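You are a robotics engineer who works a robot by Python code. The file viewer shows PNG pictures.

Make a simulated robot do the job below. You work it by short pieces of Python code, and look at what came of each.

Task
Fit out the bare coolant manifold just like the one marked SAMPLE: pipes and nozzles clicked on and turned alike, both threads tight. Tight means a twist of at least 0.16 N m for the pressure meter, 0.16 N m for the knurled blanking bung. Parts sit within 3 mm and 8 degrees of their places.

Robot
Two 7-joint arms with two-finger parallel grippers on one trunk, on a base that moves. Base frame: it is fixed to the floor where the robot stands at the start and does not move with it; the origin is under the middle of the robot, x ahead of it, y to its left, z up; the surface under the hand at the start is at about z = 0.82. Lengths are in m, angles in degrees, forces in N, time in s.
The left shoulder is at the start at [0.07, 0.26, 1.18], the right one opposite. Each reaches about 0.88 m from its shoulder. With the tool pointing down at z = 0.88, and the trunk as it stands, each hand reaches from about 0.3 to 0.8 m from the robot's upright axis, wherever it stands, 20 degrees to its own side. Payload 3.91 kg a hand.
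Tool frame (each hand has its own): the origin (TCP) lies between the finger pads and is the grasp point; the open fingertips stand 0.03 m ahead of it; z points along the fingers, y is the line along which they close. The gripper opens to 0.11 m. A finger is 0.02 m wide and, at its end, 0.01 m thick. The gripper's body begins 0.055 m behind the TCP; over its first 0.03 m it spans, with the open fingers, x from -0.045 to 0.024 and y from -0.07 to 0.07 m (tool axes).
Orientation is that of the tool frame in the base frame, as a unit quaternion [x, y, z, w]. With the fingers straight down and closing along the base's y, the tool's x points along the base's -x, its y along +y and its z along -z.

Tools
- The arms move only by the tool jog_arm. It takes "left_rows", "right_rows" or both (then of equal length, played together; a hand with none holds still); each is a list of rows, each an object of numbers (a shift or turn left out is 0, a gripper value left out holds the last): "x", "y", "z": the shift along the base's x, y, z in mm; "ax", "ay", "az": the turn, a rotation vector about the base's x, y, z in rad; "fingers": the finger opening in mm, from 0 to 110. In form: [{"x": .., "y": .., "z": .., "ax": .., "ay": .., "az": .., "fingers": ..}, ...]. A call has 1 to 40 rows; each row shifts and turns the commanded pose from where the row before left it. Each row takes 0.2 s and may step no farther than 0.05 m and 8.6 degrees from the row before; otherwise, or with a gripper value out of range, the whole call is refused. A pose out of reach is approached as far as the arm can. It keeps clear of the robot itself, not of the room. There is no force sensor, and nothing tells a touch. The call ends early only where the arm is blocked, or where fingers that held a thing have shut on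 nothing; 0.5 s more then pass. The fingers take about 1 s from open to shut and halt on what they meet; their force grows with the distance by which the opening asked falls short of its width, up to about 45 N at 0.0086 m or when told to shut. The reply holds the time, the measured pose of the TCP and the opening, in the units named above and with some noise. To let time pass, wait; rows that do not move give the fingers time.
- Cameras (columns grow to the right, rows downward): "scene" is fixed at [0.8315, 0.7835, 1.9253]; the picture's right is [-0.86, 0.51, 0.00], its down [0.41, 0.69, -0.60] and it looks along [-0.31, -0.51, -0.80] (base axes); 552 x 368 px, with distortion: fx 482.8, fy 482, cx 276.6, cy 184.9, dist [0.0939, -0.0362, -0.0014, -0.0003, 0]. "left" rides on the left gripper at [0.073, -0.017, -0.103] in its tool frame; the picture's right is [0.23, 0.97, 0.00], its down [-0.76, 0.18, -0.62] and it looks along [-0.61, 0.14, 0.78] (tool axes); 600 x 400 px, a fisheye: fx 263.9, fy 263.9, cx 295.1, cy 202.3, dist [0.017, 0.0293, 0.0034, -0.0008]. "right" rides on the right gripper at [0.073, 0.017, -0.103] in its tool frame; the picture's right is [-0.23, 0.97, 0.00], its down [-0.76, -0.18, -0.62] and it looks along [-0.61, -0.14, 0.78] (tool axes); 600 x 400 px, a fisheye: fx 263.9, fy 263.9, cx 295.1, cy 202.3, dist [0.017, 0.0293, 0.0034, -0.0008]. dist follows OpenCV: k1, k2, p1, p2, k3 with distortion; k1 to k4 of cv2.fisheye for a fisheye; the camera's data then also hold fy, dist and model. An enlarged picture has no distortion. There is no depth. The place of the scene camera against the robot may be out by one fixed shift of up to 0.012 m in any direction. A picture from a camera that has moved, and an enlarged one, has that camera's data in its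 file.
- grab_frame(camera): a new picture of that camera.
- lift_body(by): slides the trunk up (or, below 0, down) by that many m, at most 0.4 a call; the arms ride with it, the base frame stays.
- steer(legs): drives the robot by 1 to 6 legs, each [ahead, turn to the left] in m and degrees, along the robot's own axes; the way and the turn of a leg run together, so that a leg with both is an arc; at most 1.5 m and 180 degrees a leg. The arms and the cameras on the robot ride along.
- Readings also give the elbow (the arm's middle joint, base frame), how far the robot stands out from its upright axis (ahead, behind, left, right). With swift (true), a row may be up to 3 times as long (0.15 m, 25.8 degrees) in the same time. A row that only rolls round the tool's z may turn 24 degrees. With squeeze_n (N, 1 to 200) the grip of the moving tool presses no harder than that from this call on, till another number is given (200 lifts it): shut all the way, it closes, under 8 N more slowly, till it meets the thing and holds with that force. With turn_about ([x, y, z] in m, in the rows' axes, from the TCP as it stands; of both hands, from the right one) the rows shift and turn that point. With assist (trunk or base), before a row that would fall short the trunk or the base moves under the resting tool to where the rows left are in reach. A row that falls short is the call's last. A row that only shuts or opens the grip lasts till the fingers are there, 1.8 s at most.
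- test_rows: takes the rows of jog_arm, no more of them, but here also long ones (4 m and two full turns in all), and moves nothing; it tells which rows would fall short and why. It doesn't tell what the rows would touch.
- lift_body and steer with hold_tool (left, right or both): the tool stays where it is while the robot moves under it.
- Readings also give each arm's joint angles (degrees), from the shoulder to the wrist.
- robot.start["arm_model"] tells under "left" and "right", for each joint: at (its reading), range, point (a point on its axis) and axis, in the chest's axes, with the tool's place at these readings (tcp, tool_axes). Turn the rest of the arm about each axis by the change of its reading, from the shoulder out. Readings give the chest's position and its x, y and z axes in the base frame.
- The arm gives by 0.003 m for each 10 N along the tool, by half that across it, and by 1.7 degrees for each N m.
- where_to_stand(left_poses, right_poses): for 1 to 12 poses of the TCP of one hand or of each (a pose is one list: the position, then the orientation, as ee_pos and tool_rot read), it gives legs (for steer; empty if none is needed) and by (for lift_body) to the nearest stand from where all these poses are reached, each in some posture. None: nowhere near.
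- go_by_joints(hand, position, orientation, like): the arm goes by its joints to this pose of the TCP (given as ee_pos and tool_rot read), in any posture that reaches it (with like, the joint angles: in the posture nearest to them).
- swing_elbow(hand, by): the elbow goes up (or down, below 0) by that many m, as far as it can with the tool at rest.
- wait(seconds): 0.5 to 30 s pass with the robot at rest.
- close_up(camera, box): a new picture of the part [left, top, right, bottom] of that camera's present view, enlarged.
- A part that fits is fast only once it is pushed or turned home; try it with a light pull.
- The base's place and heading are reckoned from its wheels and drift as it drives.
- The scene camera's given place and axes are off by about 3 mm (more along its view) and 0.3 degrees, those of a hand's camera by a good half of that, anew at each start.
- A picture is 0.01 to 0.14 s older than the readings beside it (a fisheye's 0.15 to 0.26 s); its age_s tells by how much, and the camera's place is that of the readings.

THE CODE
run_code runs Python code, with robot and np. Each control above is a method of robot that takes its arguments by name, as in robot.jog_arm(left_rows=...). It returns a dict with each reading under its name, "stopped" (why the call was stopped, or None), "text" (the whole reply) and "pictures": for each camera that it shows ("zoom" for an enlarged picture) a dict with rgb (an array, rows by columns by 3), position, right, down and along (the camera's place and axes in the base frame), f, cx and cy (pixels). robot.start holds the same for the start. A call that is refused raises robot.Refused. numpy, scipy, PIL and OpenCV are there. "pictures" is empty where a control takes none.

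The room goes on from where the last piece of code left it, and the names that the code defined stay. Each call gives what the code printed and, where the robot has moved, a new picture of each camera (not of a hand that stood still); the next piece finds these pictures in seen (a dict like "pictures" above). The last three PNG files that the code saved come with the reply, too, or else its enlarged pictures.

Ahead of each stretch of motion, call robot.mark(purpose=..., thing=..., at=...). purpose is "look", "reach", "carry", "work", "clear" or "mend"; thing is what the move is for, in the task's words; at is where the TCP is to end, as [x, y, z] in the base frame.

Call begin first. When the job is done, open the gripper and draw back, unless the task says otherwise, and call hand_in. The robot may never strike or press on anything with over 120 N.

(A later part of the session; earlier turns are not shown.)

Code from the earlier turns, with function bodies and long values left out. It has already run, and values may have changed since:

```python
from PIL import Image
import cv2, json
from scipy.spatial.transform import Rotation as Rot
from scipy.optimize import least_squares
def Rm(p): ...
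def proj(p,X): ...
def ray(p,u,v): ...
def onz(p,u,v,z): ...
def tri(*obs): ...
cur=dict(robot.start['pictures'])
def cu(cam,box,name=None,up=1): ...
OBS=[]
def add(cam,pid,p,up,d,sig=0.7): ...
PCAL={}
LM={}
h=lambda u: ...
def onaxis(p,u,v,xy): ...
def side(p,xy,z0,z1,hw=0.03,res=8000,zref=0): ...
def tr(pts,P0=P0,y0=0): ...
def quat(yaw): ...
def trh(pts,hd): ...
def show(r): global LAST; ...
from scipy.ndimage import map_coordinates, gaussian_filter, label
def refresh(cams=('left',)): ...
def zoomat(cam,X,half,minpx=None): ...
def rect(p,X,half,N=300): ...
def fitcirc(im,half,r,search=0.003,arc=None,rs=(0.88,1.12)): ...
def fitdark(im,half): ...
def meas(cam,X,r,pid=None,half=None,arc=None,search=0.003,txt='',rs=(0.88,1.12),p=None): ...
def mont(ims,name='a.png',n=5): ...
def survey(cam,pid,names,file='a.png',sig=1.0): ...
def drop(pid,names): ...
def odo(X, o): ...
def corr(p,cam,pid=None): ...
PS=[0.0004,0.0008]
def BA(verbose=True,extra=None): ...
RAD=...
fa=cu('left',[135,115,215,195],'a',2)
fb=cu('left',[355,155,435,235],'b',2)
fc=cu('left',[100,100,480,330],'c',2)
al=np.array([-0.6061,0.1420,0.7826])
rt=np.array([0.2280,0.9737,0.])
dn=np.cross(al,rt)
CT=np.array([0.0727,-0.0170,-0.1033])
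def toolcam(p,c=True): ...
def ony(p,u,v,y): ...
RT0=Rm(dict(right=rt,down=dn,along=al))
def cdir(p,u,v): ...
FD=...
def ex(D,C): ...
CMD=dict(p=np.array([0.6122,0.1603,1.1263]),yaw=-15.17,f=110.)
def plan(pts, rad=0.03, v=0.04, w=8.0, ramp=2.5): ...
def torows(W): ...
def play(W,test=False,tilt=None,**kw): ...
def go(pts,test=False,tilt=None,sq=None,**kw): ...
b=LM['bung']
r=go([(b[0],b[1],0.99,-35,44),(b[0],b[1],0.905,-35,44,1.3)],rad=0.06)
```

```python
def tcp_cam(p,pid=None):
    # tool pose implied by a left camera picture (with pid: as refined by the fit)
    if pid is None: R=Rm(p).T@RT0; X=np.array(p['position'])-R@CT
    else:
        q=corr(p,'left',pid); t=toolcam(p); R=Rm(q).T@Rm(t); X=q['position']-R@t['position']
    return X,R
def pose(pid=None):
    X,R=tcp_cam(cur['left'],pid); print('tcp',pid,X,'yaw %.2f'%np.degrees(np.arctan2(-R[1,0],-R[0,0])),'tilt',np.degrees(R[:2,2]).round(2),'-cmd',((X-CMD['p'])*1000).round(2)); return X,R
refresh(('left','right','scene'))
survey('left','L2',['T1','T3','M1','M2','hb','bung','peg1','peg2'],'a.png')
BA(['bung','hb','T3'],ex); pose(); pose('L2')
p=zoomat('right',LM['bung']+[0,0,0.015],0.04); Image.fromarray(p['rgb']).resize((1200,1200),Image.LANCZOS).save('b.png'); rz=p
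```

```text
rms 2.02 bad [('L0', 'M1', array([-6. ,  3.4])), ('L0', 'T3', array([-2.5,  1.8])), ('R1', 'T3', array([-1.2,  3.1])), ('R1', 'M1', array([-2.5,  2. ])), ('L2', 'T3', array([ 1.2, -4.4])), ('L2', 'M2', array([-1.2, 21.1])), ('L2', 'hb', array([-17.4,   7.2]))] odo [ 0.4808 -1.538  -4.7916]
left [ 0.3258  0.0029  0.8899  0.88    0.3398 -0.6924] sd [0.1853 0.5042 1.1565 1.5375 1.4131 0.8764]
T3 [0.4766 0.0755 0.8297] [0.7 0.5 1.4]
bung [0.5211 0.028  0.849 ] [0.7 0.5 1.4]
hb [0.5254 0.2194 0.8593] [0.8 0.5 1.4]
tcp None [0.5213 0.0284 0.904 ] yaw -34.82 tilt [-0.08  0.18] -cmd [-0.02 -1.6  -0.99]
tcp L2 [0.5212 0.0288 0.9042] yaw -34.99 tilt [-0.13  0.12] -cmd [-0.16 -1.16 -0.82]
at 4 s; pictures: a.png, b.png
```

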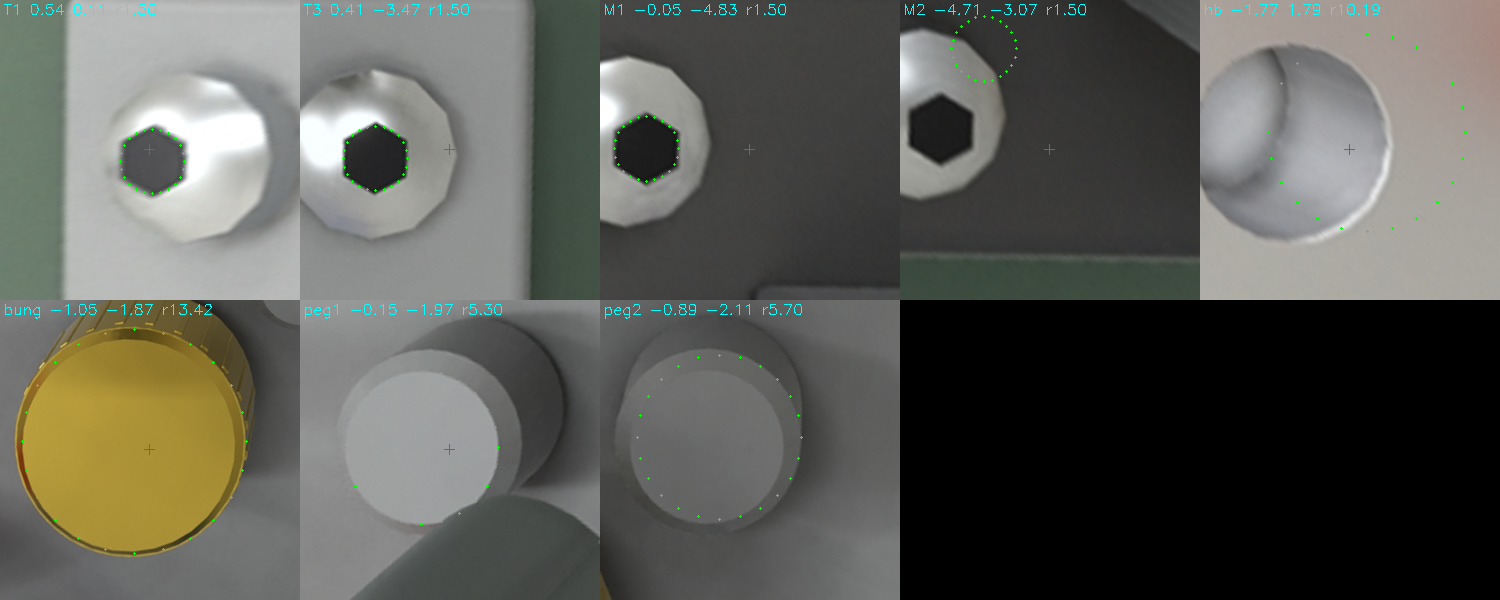

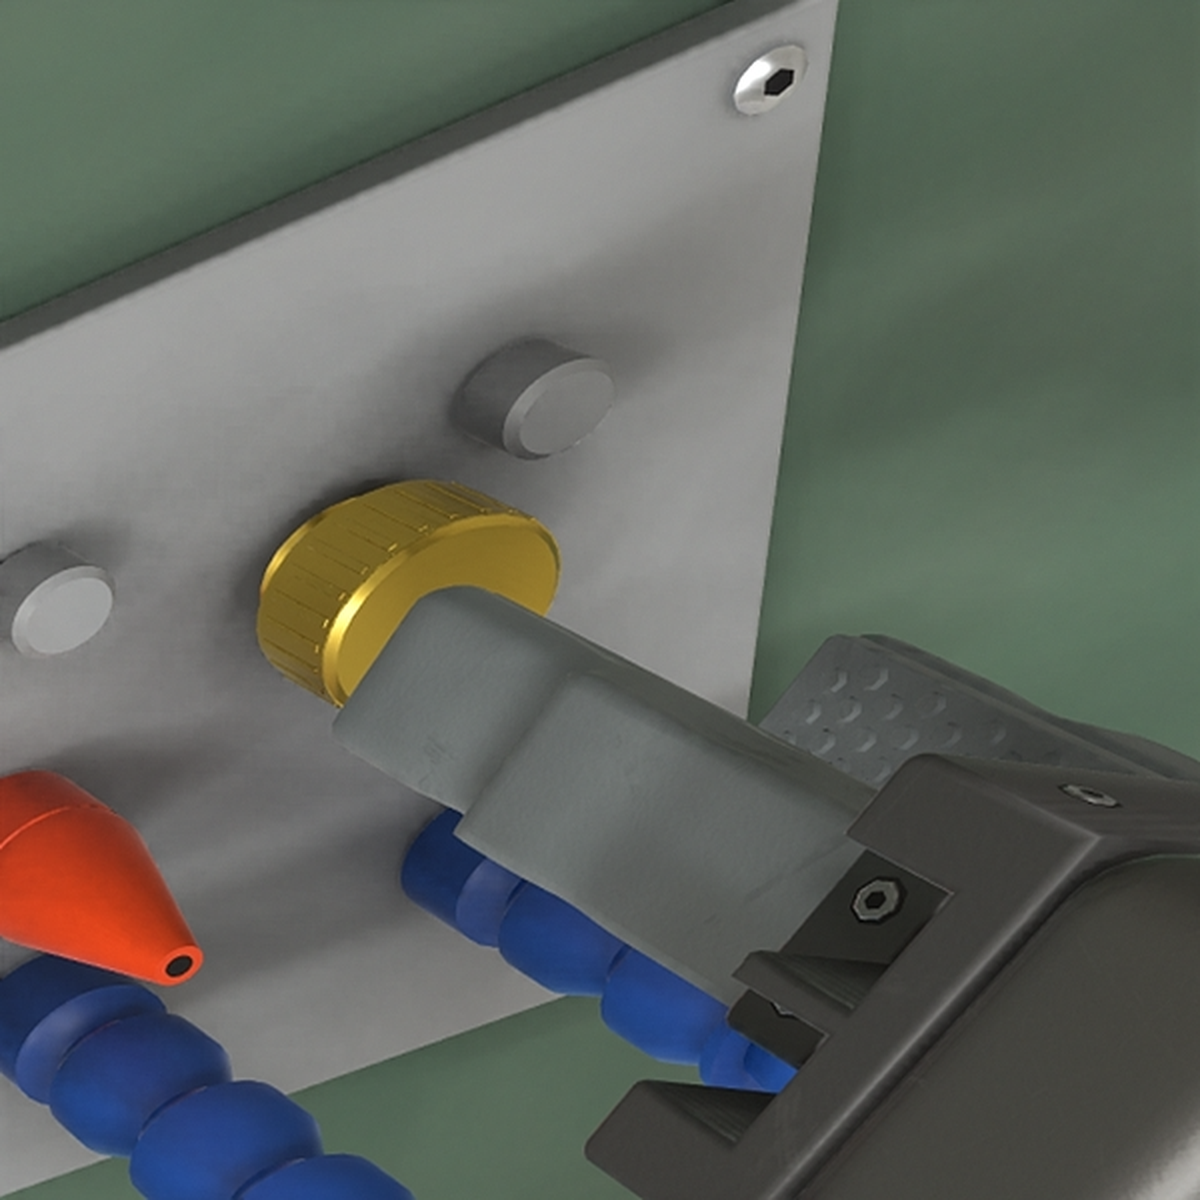

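```python
PS[:]=[0.001,0.002]
def fitdark(im,half):
    N=im.shape[0]; k=N/2/half; g=im.astype(float).mean(2)
    gs=gaussian_filter(g,0.0003*k); V,U=np.mgrid[:N,:N]
    ring=np.array([map_coordinates(gs,[V+0.0022*k*np.cos(t),U+0.0022*k*np.sin(t)],order=0,mode='nearest') for t in np.arange(12)*np.pi/6])
    d=gaussian_filter(g,0.0006*k)-np.percentile(ring,20,axis=0)
    d[np.hypot(U-N/2,V-N/2)>(half-0.002)*k]=1e3
    v,u=np.unravel_index(d.argmin(),d.shape)
    for _ in range(5):
        m=np.hypot(U-u,V-v)<0.0020*k; lo=np.percentile(g[m],5); hi=np.percentile(g[m],70)
        w=np.clip(((lo+hi)/2+0.1*(hi-lo)-g)/(0.3*(hi-lo)+1e-6),0,1)*m; u=(w*U).sum()/w.sum(); v=(w*V).sum()/w.sum()
    return (v-(N-1)/2)/k,(u-(N-1)/2)/k,0.0015
def solvepose(pid,cam='left'):
    obs=[o for o in OBS if o[1]==pid and o[3] in LM]
    def res(x):
        PCAL[pid]=x
        return np.concatenate([(proj(corr(o[2],cam,pid),LM[o[3]])-[o[4],o[5]])/o[6] for o in obs]+[x[:3]/0.002,x[3:]/0.002])
    s=least_squares(res,PCAL.get(pid,np.zeros(6)),x_scale=0.001,loss='soft_l1',f_scale=2); PCAL[pid]=s.x
    print(pid,'dev',(s.x*1000).round(2),'res px',{o[3]:round(float(np.linalg.norm(e)),1) for o,e in zip(obs,s.fun[:-6].reshape(-1,2))})
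def survey(cam,pid,names,file='a.png',sig=1.0,half=None,search=0.002):
    ims=[]; drop(pid,names)
    for n in names:
        try: Y,rr,im,p,uv=meas(cam,LM[n],RAD.get(n),pid,txt=n,half=(half if n not in RAD else None),search=search)
        except Exception as e: print(n,e); continue
        add(cam,pid,p,1,{n:uv},sig); ims.append(im)
    mont(ims,file)
def locate(pid,names,file='a.png',cam='left'):
    refresh((cam,)); OBS[:]=[o for o in OBS if o[1]!=pid]; PCAL.pop(pid,None)
    sc=[n for n in names if n not in RAD]
    if sc: survey(cam,pid,sc,file,half=0.011); solvepose(pid,cam)
    survey(cam,pid,names,file); solvepose(pid,cam)
locate('L2',['T1','T3','M1','M2','hb','bung','peg1','peg2'])
BA(['bung','hb','T3'],ex)
survey('left','L2',['T1','T3','M1','M2','hb','bung','peg1','peg2'],'a.png',search=0.0007)
BA(['bung','hb','T3'],ex); pose(); pose('L2'); print({k:(v*1000).round(1) for k,v in PCAL.items()})
```

```text
L2 dev [ 0.78 -0.66 -0.78 -2.13 -1.94 -0.08] res px {'T1': 0.8, 'T3': 0.4, 'M1': 3.9, 'M2': 19.8}
L2 dev [ 0.71 -1.39 -1.6  -5.77  0.03 -1.06] res px {'T1': 1.5, 'T3': 7.8, 'M1': 13.2, 'M2': 10.9, 'hb': 4.9, 'bung': 1.6, 'peg1': 3.5, 'peg2': 4.7}
rms 0.40 bad [] odo [ 0.5289 -1.6696 -3.5864]
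left [ 0.17   -0.5032  1.1596 -0.9184  1.6934 -0.9093] sd [0.2048 0.5262 1.2542 1.8945 1.5759 0.9542]
T3 [0.4768 0.0765 0.8295] [1.  0.9 1.8]
bung [0.5217 0.0284 0.8491] [1.  0.9 1.8]
hb [0.5261 0.2191 0.8587] [1.1 0.9 1.8]
rms 0.39 bad [] odo [ 0.5252 -1.9579 -3.389 ]
left [ 0.1486 -0.5177  1.1293 -0.7896  1.8988 -0.8965] sd [0.2053 0.524  1.2516 1.8937 1.5787 0.9571]
T3 [0.4767 0.0766 0.8295] [1.  0.9 1.8]
bung [0.5216 0.0285 0.8491] [1.  0.9 1.8]
hb [0.5261 0.2192 0.8585] [1.1 0.9 1.8]
tcp None [0.5213 0.0284 0.904 ] yaw -34.82 tilt [-0.08  0.18] -cmd [-0.02 -1.6  -0.99]
tcp L2 [0.521  0.03   0.9052] yaw -34.83 tilt [-0.06  0.21] -cmd [-0.38  0.01  0.2 ]
{'L0': array([ 0.4, -0.5,  1. , -0.2, -0.9, -0.9]), 'R0': array([-0.4,  0.3, -0.4, -0.4,  0.2,  0.4]), 'L1': array([-1.3, -0.2,  0.5, -0. ,  0.4, -0. ]), 'R1': array([-0.2,  0.2,  0.3, -0.4, -0. ,  0.6]), 'L2': array([ 1.3, -0. , -1.5, -0.1,  0.2,  0.5])}
at 4 s; pictures: a.png
```

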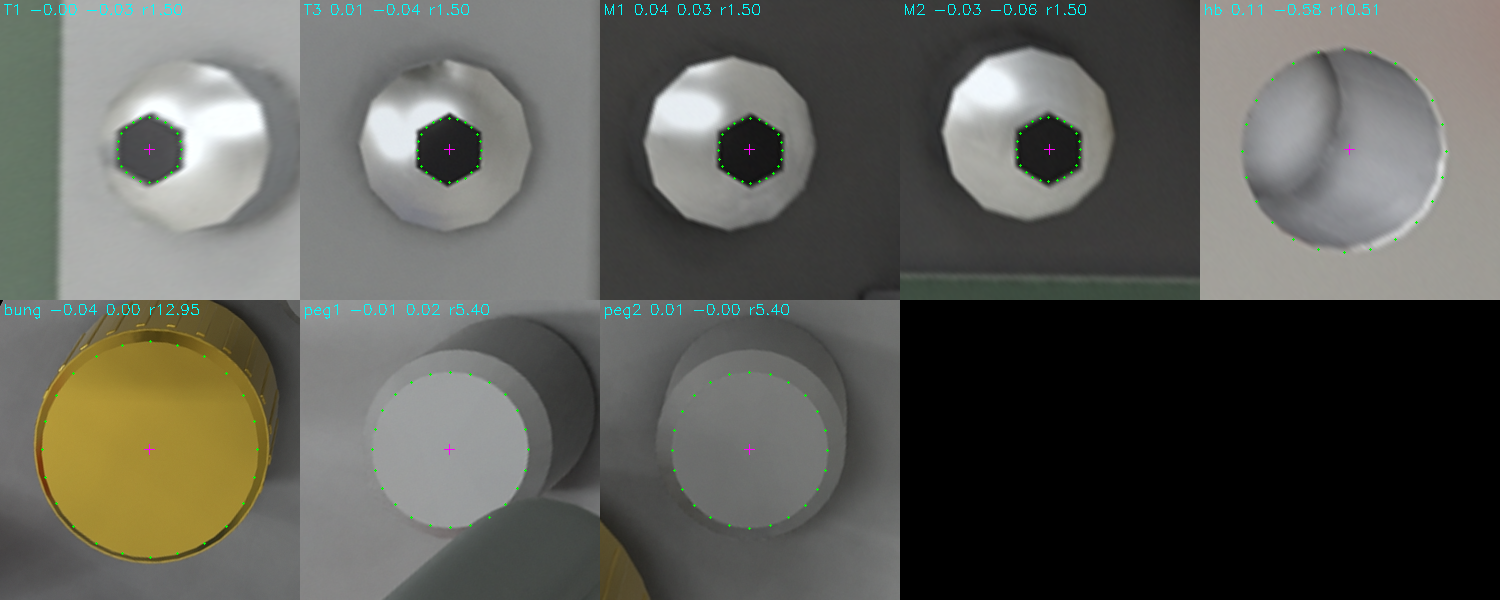

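```python
X,R=pose('L2'); OFF=X-CMD['p']   # true minus commanded
t=LM['bung']+[0,0,0.019]-OFF
def level(R): # rotation vector (x,y) that makes the tool point straight down
    return np.cross(R[:,2],[0,0,-1])[:2]
print(level(R))
W=plan([(t[0],t[1],t[2]+0.02,-35,38,2),(t[0],t[1],t[2],-35,38,3)],rad=0.005)
W=np.vstack([W,np.r_[W[-1,:4],0]])
r=play(W,tilt=level(R),squeeze_n=20)
```

```text
tcp L2 [0.521  0.03   0.9052] yaw -34.83 tilt [-0.06  0.21] -cmd [-0.38  0.01  0.2 ]
[-0.0036 -0.0011]
t 6.5 stop None pos [0.5223, 0.0263, 0.8677] yaw -34.91 tilt [-0.22  0.07] w 0.0269 q [103.5, 18.9, -122.6, 105.7, -59.6, 5.3, 154.7] chest [-0.0007, -0.0002, 1.1806]
   rows 6 cmd [0.522  0.0285 0.8679] -35.0 err mm [ 0.3 -2.2 -0.2]
at 7 s; pictures: scene, left
```

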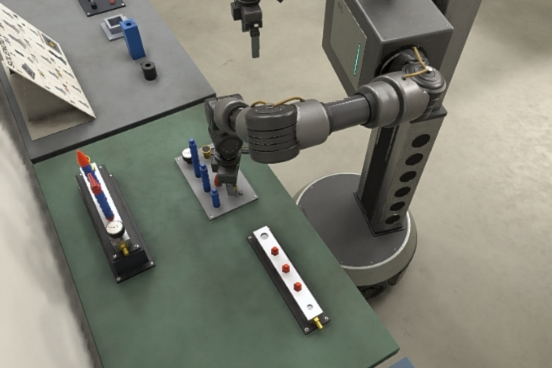

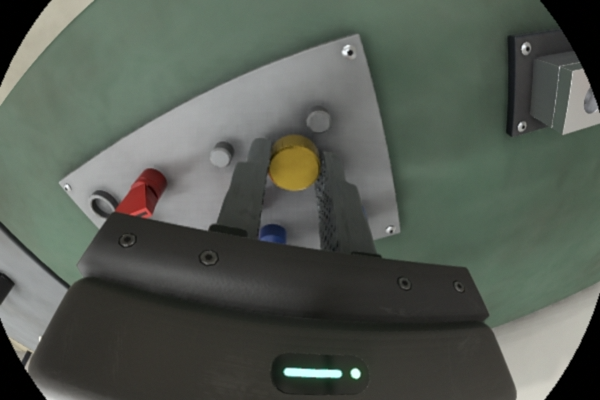

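```python
import inspect
locate('L3',['T1','T3','T4','M1','M2','peg1','peg2'])
pose(); X,R=pose('L3')
Y,rr,im,p,uv=meas('left',LM['bung'],0.013,'L3',txt='bung',search=0.001,rs=(0.985,1.015)); print('bung in tool',R.T@(Y-X)*1000,rr)
mont([im],'b.png')
inh=cu('left',[250,120,340,210],'c',2)
```

```text
L3 dev [ 1.36 -2.07 -0.02 -3.54 -0.99 -4.13] res px {'T1': 0.1, 'T3': 0.3, 'T4': 1.1, 'M1': 0.1, 'M2': 1.1}
L3 dev [ 1.31 -1.97 -0.04 -3.25 -0.74 -4.23] res px {'T1': 0.2, 'T3': 0.9, 'T4': 1.4, 'M1': 0.2, 'M2': 1.5, 'peg1': 0.2, 'peg2': 0.5}
tcp None [0.5227 0.0268 0.868 ] yaw -35.04 tilt [-0.18  0.08] -cmd [ 0.63 -1.68  0.17]
tcp L3 [0.522  0.0284 0.8671] yaw -34.88 tilt [-0.08 -0.16] -cmd [-0.07 -0.11 -0.78]
bung in tool [ 0.4405 -0.2245 18.0238] 0.012982091836734693
c (600, 600, 3) f 1690.3 300.6 549.5
at 7 s; pictures: a.png, b.png, c.png
```

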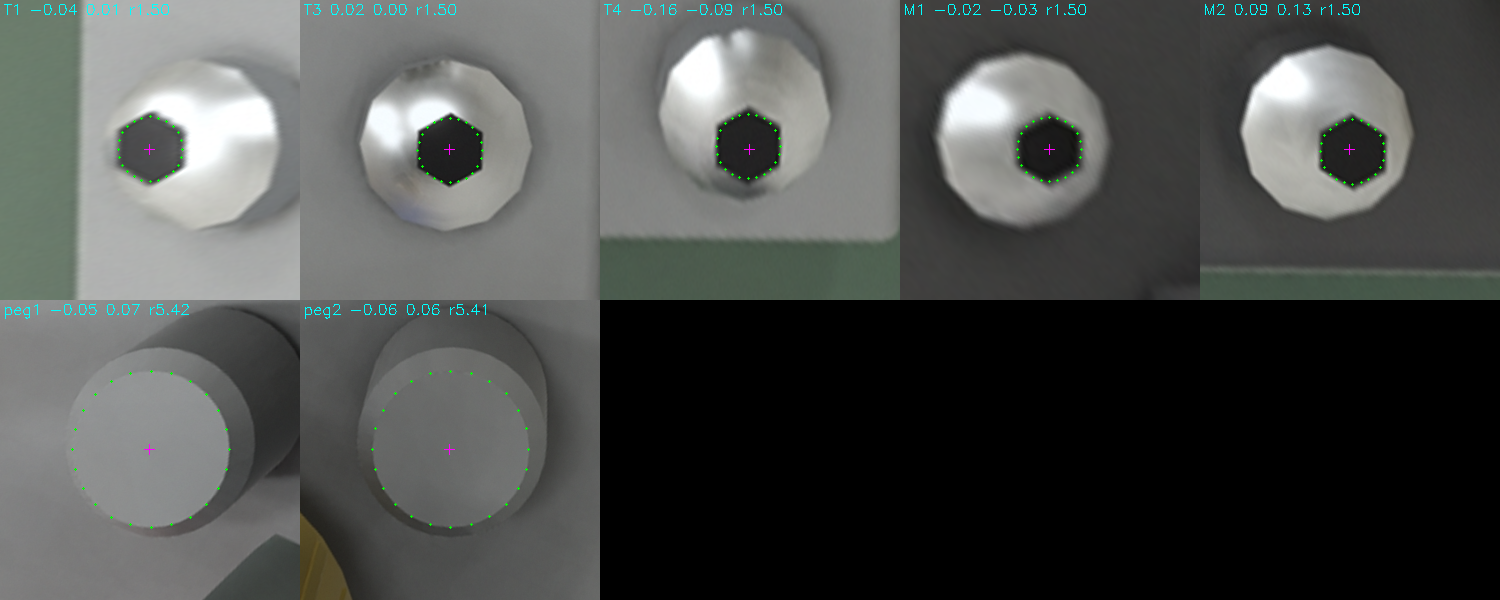

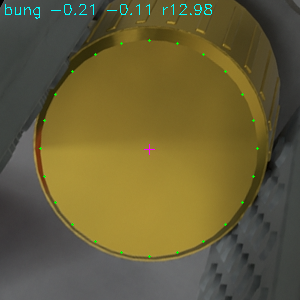

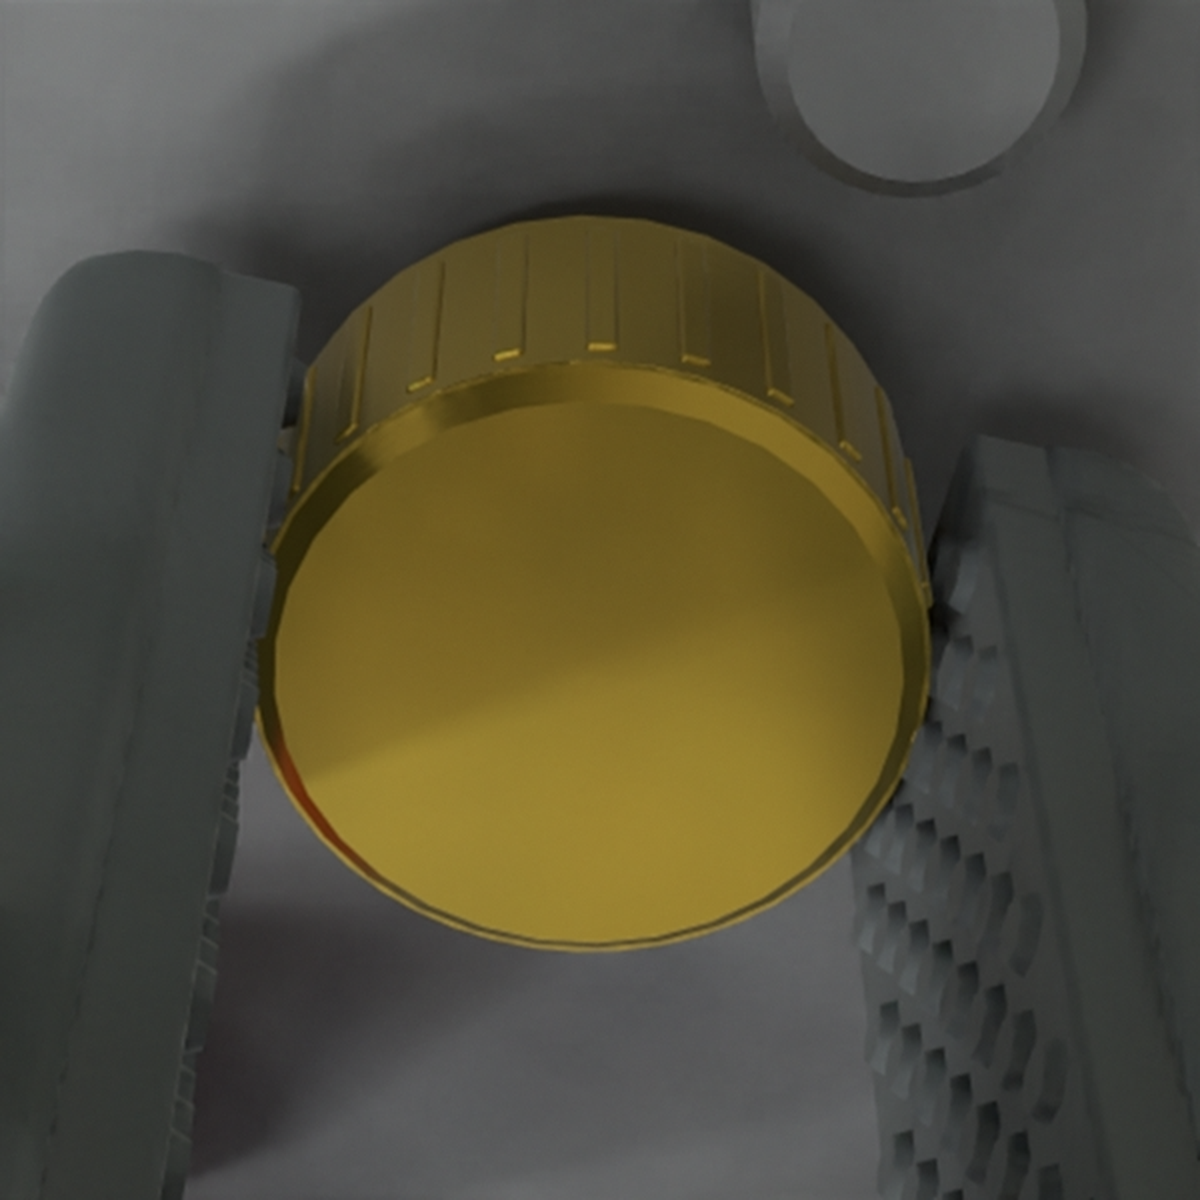

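```python
hb=LM['hb'].copy(); c=CMD['p']
robot.mark(purpose='carry',thing='knurled blanking bung',at=[float(hb[0]),float(hb[1]),0.896])
r=go([(c[0],c[1],0.935,-35,0,1.5),(hb[0],hb[1],0.935,-6,0),(hb[0],hb[1],0.906,-6,0,2)],rad=[0.035,0.022])
locate('L4',['T3','T4','M1','M3','s1','s2','s3'])
pose(); X,R=pose('L4')
inh=cu('left',[240,90,350,200],'c',2)
```

```text
t 8.8 stop stopped in row 9 (left hand): the held thing left the tool; the commanded pose is now the measured one pos [0.5264, 0.2043, 0.9305] yaw -7.91 tilt [ 0.22 -0.13] w 0.0061 q [115.8, 46.4, -126.3, 119.8, -66.6, 6.8, 166.5] chest [0.0005, -0.0031, 1.1797]
   rows 11 cmd [0.5261 0.2192 0.906 ] -6.0 err mm [  0.3 -14.9  24.5]
L4 dev [ 1.32 -0.6   0.88 -0.16  0.15 -1.14] res px {'T3': 0.1, 'T4': 0.4, 'M1': 0.3, 'M3': 0.2}
L4 dev [ 1.25 -0.82  0.9  -0.92  0.3  -1.16] res px {'T3': 0.5, 'T4': 0.6, 'M1': 0.3, 'M3': 0.5, 's1': 1.0, 's2': 0.5, 's3': 1.0}
tcp None [0.5264 0.2056 0.93  ] yaw -7.86 tilt [ 0.25 -0.22] -cmd [  0.29 -13.57  24.  ]
tcp L4 [0.5263 0.2069 0.9289] yaw -7.80 tilt [ 0.31 -0.24] -cmd [  0.18 -12.3   22.85]
c (600, 600, 3) f 1335.6 300.5 611.5
at 9 s; pictures: scene, left, a.png, c.png
```

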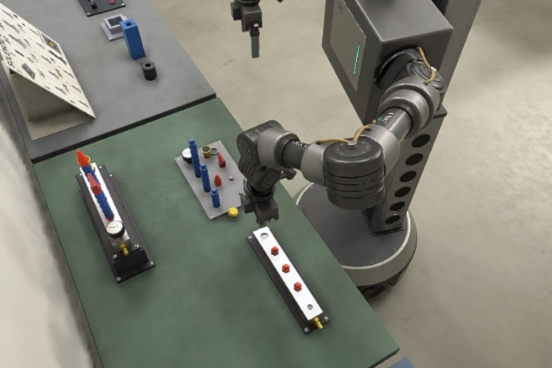

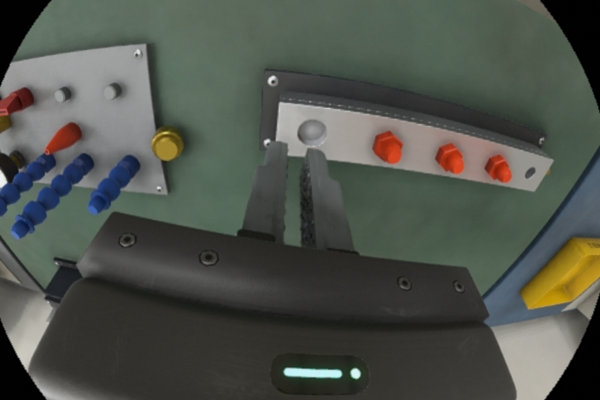

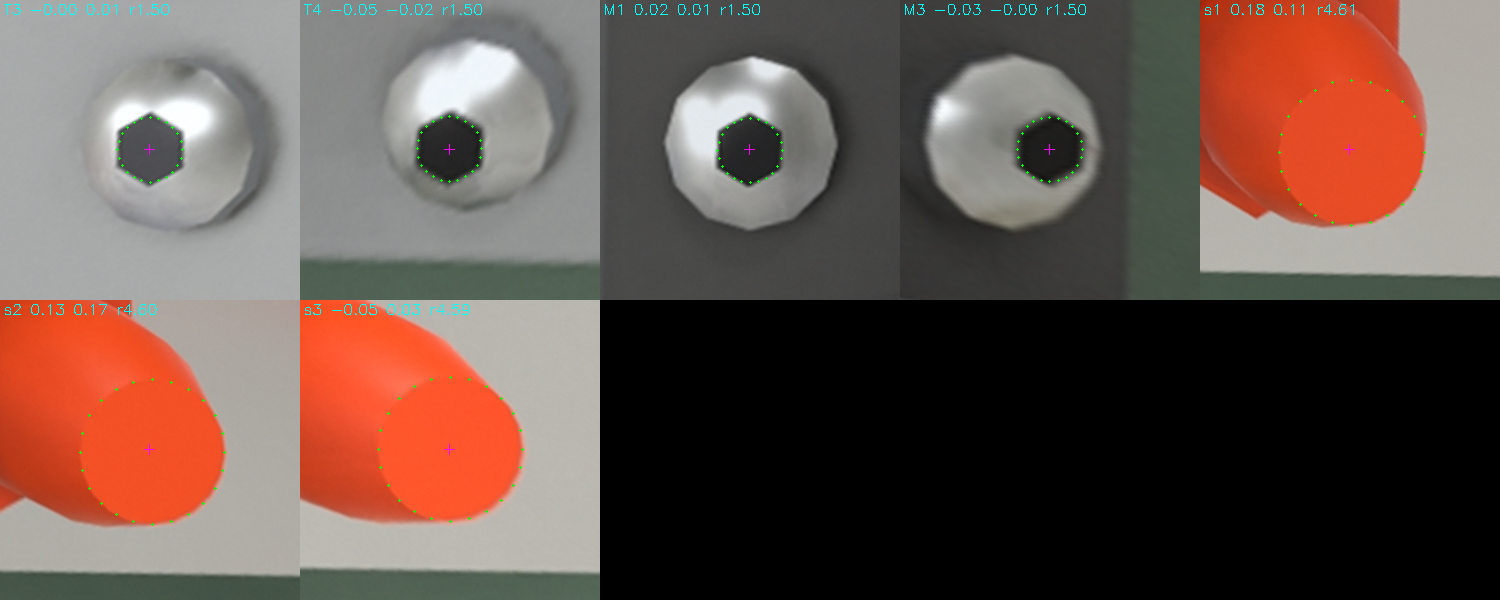

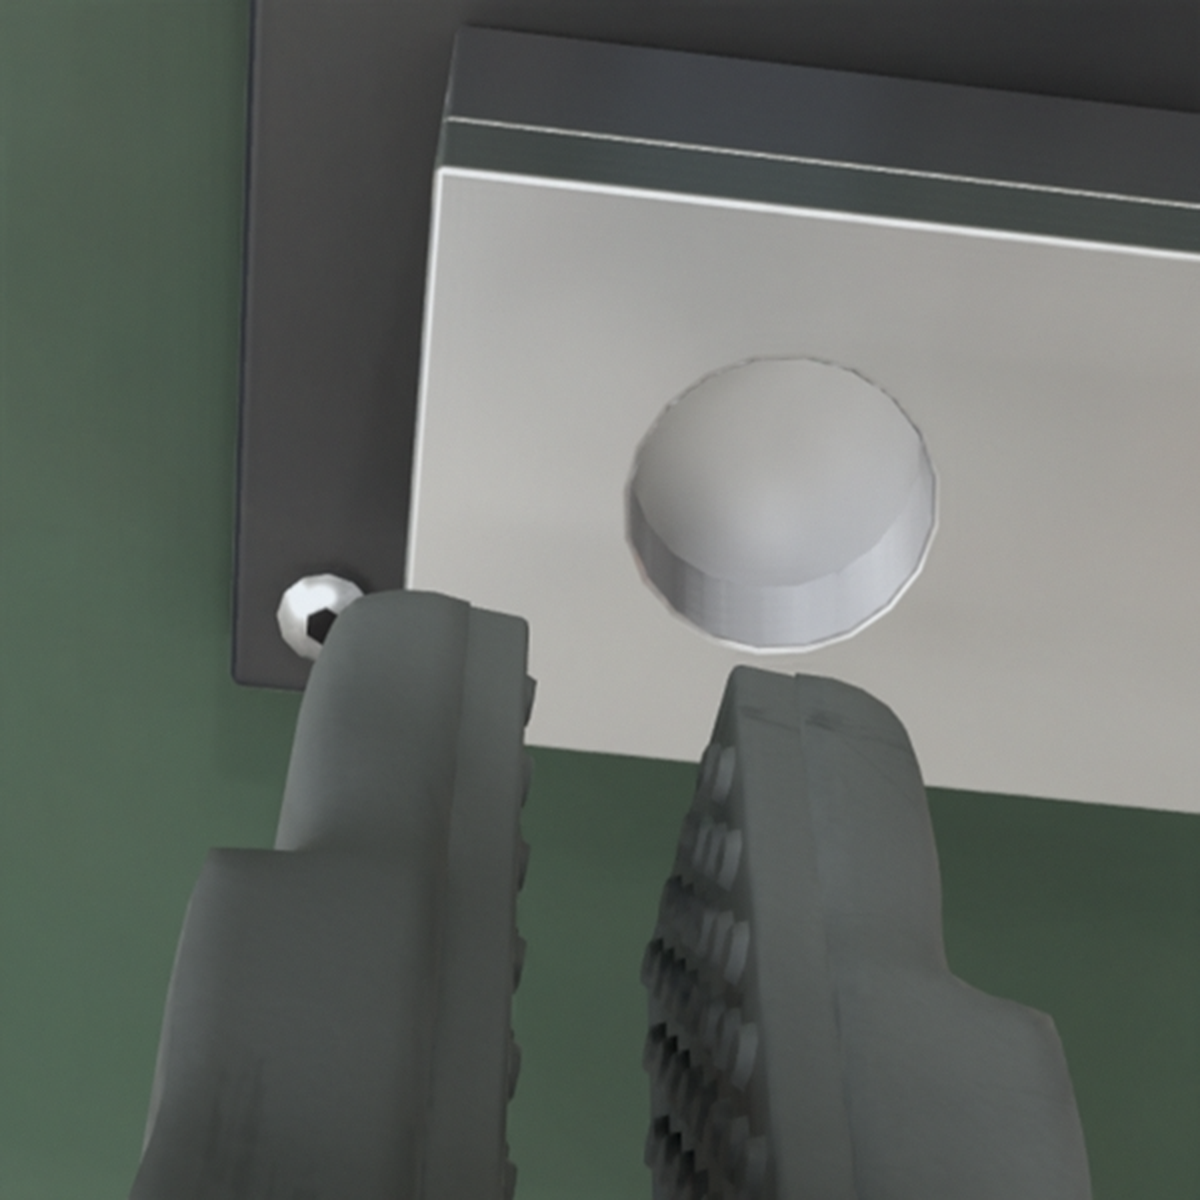

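```python
print(LAST['text'])
CMD.update(p=np.array([0.5264,0.2060,0.9298]),yaw=-7.85,f=0)
refresh(('left','right','scene'))
d1=cu('left',[135,112,200,177],'a',2)
d2=cu('scene',[200,170,275,230],'b',2)
print(onz(corr(cur['left'],'left','L4'),167,144,0.835))
d3=zoomat('right',onz(corr(cur['left'],'left','L4'),167,144,0.835),0.03); Image.fromarray(d3['rgb']).resize((1200,1200),Image.LANCZOS).save('c.png')
```

```text
clock: 8.8
left_ee_pos: [0.5264, 0.2043, 0.9305]
left_tool_rot: [0.069, 0.998, -0.001, 0.002]
left_gripper_width: 0.0061
left_joint angles: [115.8, 46.4, -126.3, 119.8, -66.6, 6.8, 166.5]
left_elbow: [0.4533, 0.4115, 1.2874]
right_ee_pos: [0.3093, -0.2373, 1.1043]
right_tool_rot: [0.132, 0.991, 0.001, 0.001]
right_gripper_width: 0.1099
right_joint angles: [129.3, 25.1, -94.8, 134.8, -71.8, 33.3, -156.2]
right_elbow: [0.2343, -0.4688, 1.4024]
left joints allow a turn about the tool's z of: [340.0, 0.0]
trunk travel left (down, up): [-0.69, 0.25]
robot x, y, heading: [0.0037, -0.0007, -15.2]
stands out: [0.503, 0.284, 0.595, 0.461]
chest position: [0.0005, -0.0031, 1.1797]
chest axes: [[0.9653, -0.2611, -0.0005], [0.2611, 0.9653, 0.001], [0.0002, -0.0011, 1.0]]
stopped in row 9 (left hand): the held thing left the tool; the commanded pose is now the measured one
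a (600, 600, 3) f 1780.8 1270.6 747.6
b (372, 552, 3) f 2994.4 517.7 92.2
[0.5543 0.097  0.835 ]
at 9 s; pictures: a.png, b.png, c.png
```

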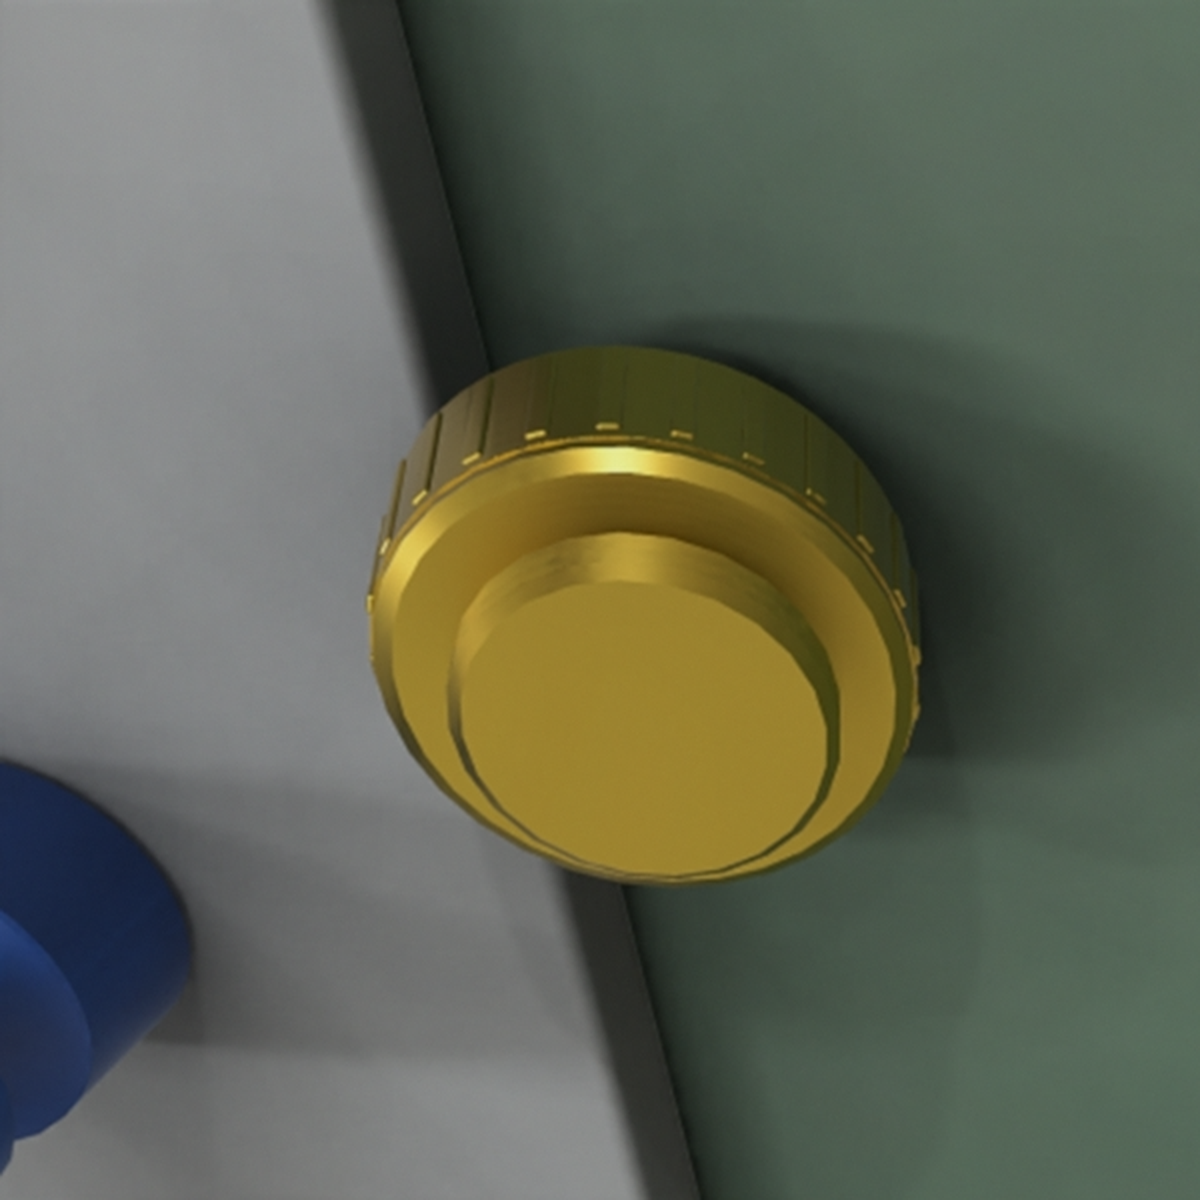

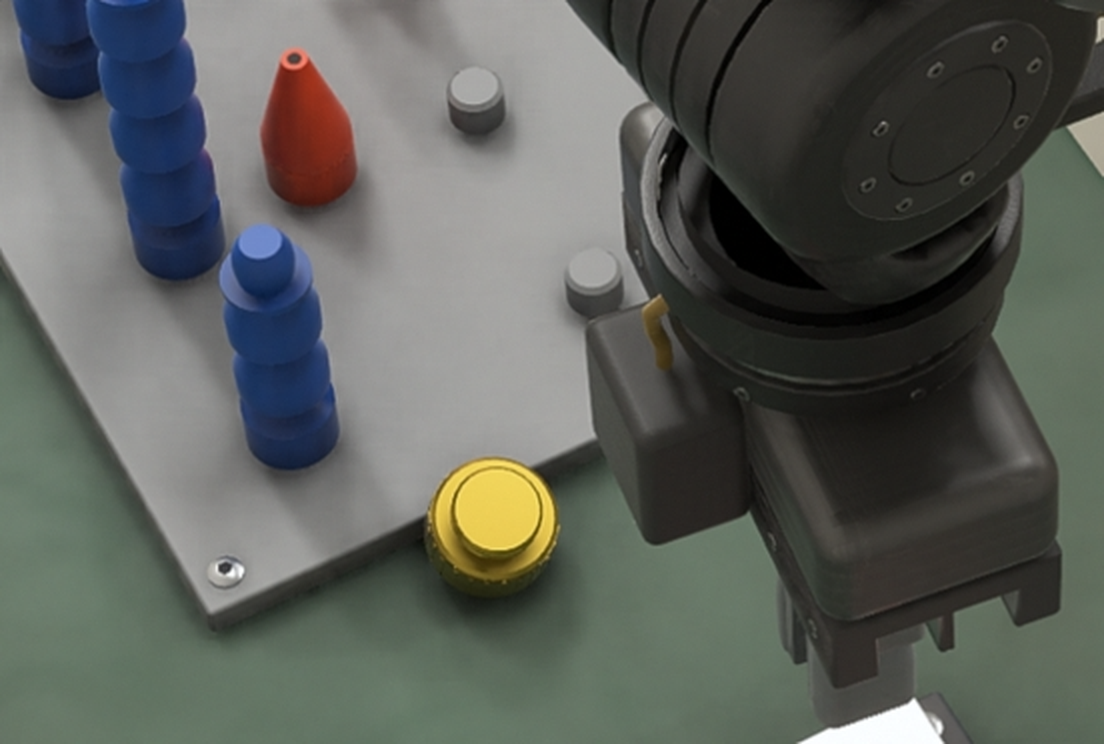

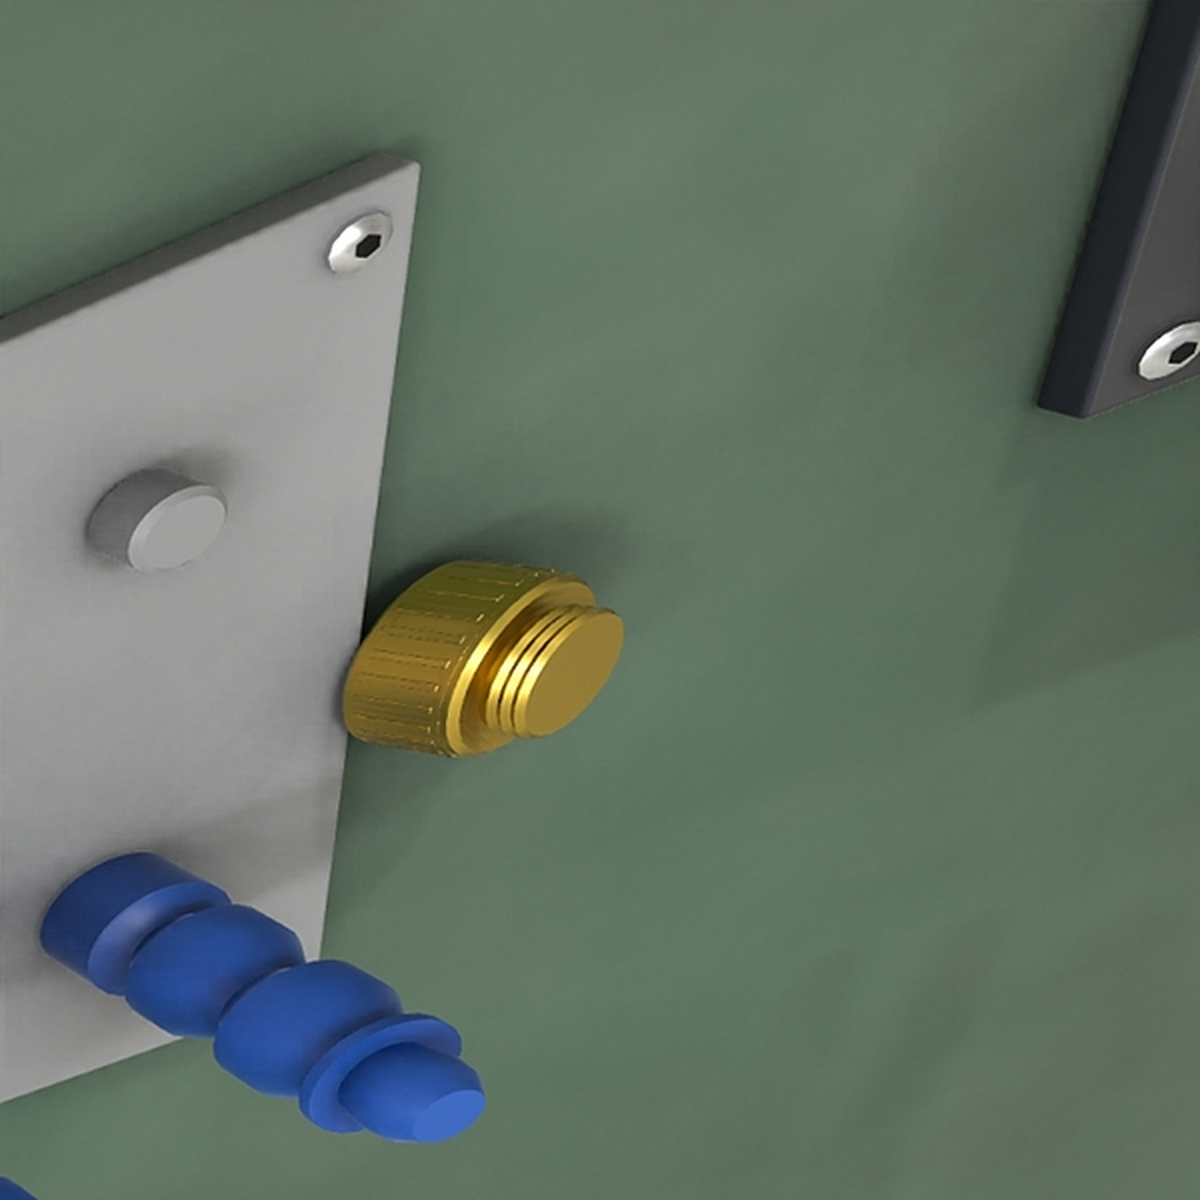

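```python
import re
BA(['hb','s1','T3','ps'],ex)
D1=corr(d1,'left','L4');D2=corr(d2,'scene');D3=corr(d3,'right','R1')
locate('R2',['T1','T3','M1','M2','peg1','peg2','ps','pm','cone'],'b.png',cam='right'); D3=corr(d3,'right','R2')
E,e=tri((D1,h(644),h(728)),(D2,h(497),h(510)),(D3,h(575.5),h(673.5))); print(E,e)
def circ(c,a,r,n=48):
    a=np.array(a)/np.linalg.norm(a); u=np.cross(a,[1,0,0.01]) if abs(a[0])<0.9 else np.cross(a,[0,1,0]); u/=np.linalg.norm(u); v=np.cross(a,u); t=np.arange(n)*2*np.pi/n
    return c+r*(np.cos(t)[:,None]*u+np.sin(t)[:,None]*v)
def raddist(p,u,v,c,a):
    o,d=ray(p,h(u),h(v)); X=o+d*np.dot(c-o,a)/np.dot(d,a); return np.linalg.norm(X-c)
pe=[(D1,461,700),(D1,620,581),(D1,827,750),(D1,670,876),(D1,520,820),(D1,760,634)]
ph=[(D1,392,630),(D1,615,473),(D1,896,705),(D1,450,530),(D1,800,540)]
def res(x):
    a=np.array([x[3],x[4],1]);a/=np.linalg.norm(a)
    return np.r_[[raddist(*q,x[:3],a)-x[5] for q in pe],[raddist(*q,x[:3]-x[6]*a,a)-0.013 for q in ph],(x[:3]-E)*0.5,(x[6]-0.008)*0.3]*1000
s=least_squares(res,np.r_[E,0,0.3,0.009,0.008],x_scale=0.001); print(s.x,s.fun)
ax_=np.array([s.x[3],s.x[4],1]);ax_/=np.linalg.norm(ax_); E=s.x[:3]; G=E-0.015*ax_; print('axis',ax_,np.degrees(np.arccos(ax_[2])),'G',G)
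def overlay(q,circs,up=2):
    im=cv2.resize(np.ascontiguousarray(q['rgb']),None,fx=up,fy=up,interpolation=cv2.INTER_CUBIC)
    for C in circs:
        for u,v in (np.atleast_2d(proj(q,C))+.5)*up-.5: cv2.circle(im,(int(round(u)),int(round(v))),up//2+1,(255,0,255),-1)
    return im
def bungc(E,a): return [circ(E,a,0.009),circ(E-0.008*a,a,0.013),circ(E-0.021*a,a,0.014)]
Image.fromarray(np.hstack([overlay(q,bungc(E,ax_),1) for q in (D1,D3)])).save('a.png')
S=corr(cur['scene'],'scene')
print('table edge',onz(S,217,97,0.82),onz(S,398,349,0.82)); print('tray edge',onz(D3,h(421),h(167),0.8273),onz(D3,h(322),h(950),0.8273))
```

```text
rms 0.38 bad [] odo [ 0.4662 -1.4453 -2.732 ]
left [ 0.1263 -0.6175  0.9908 -1.864   1.9537 -1.1595] sd [0.1902 0.5036 1.2209 1.5469 1.4346 0.9336]
T3 [0.4769 0.076  0.8304] [0.8 0.6 1.5]
hb [0.5263 0.2182 0.8597] [0.9 0.7 1.5]
ps [0.5815 0.0472 0.8999] [0.9 0.6 1.4]
s1 [0.5273 0.2734 0.8819] [1.  0.7 1.5]
R2 dev [ 3.6  -0.64  0.49  0.21  0.51  0.69] res px {'T1': 0.2, 'T3': 0.2, 'M1': 0.3, 'M2': 0.1}
R2 dev [ 3.7  -0.77  0.44  0.    0.45  0.9 ] res px {'T1': 0.4, 'T3': 0.5, 'M1': 0.2, 'M2': 0.3, 'peg1': 0.4, 'peg2': 5.7, 'ps': 0.4, 'pm': 0.8, 'cone': 0.2}
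[0.5559 0.0998 0.845 ] [0.3, 0.2, 0.2]
[ 0.5561  0.0997  0.8451 -0.0156  0.3621  0.0092  0.0064] [ 0.0635  0.1406  0.1713 -0.0704 -0.1959 -0.1091  0.1336 -0.0637  0.0234 -0.1012 -0.2556  0.0742 -0.0593  0.0288 -0.4802]
axis [-0.0147  0.3404  0.9402] 19.920734186209486 G [0.5563 0.0945 0.831 ]
table edge [ 0.3837 -0.3495  0.82  ] [0.4009 0.6099 0.82  ]
tray edge [0.4703 0.0843 0.8273] [0.6101 0.0818 0.8273]
at 9 s; pictures: b.png, a.png
```

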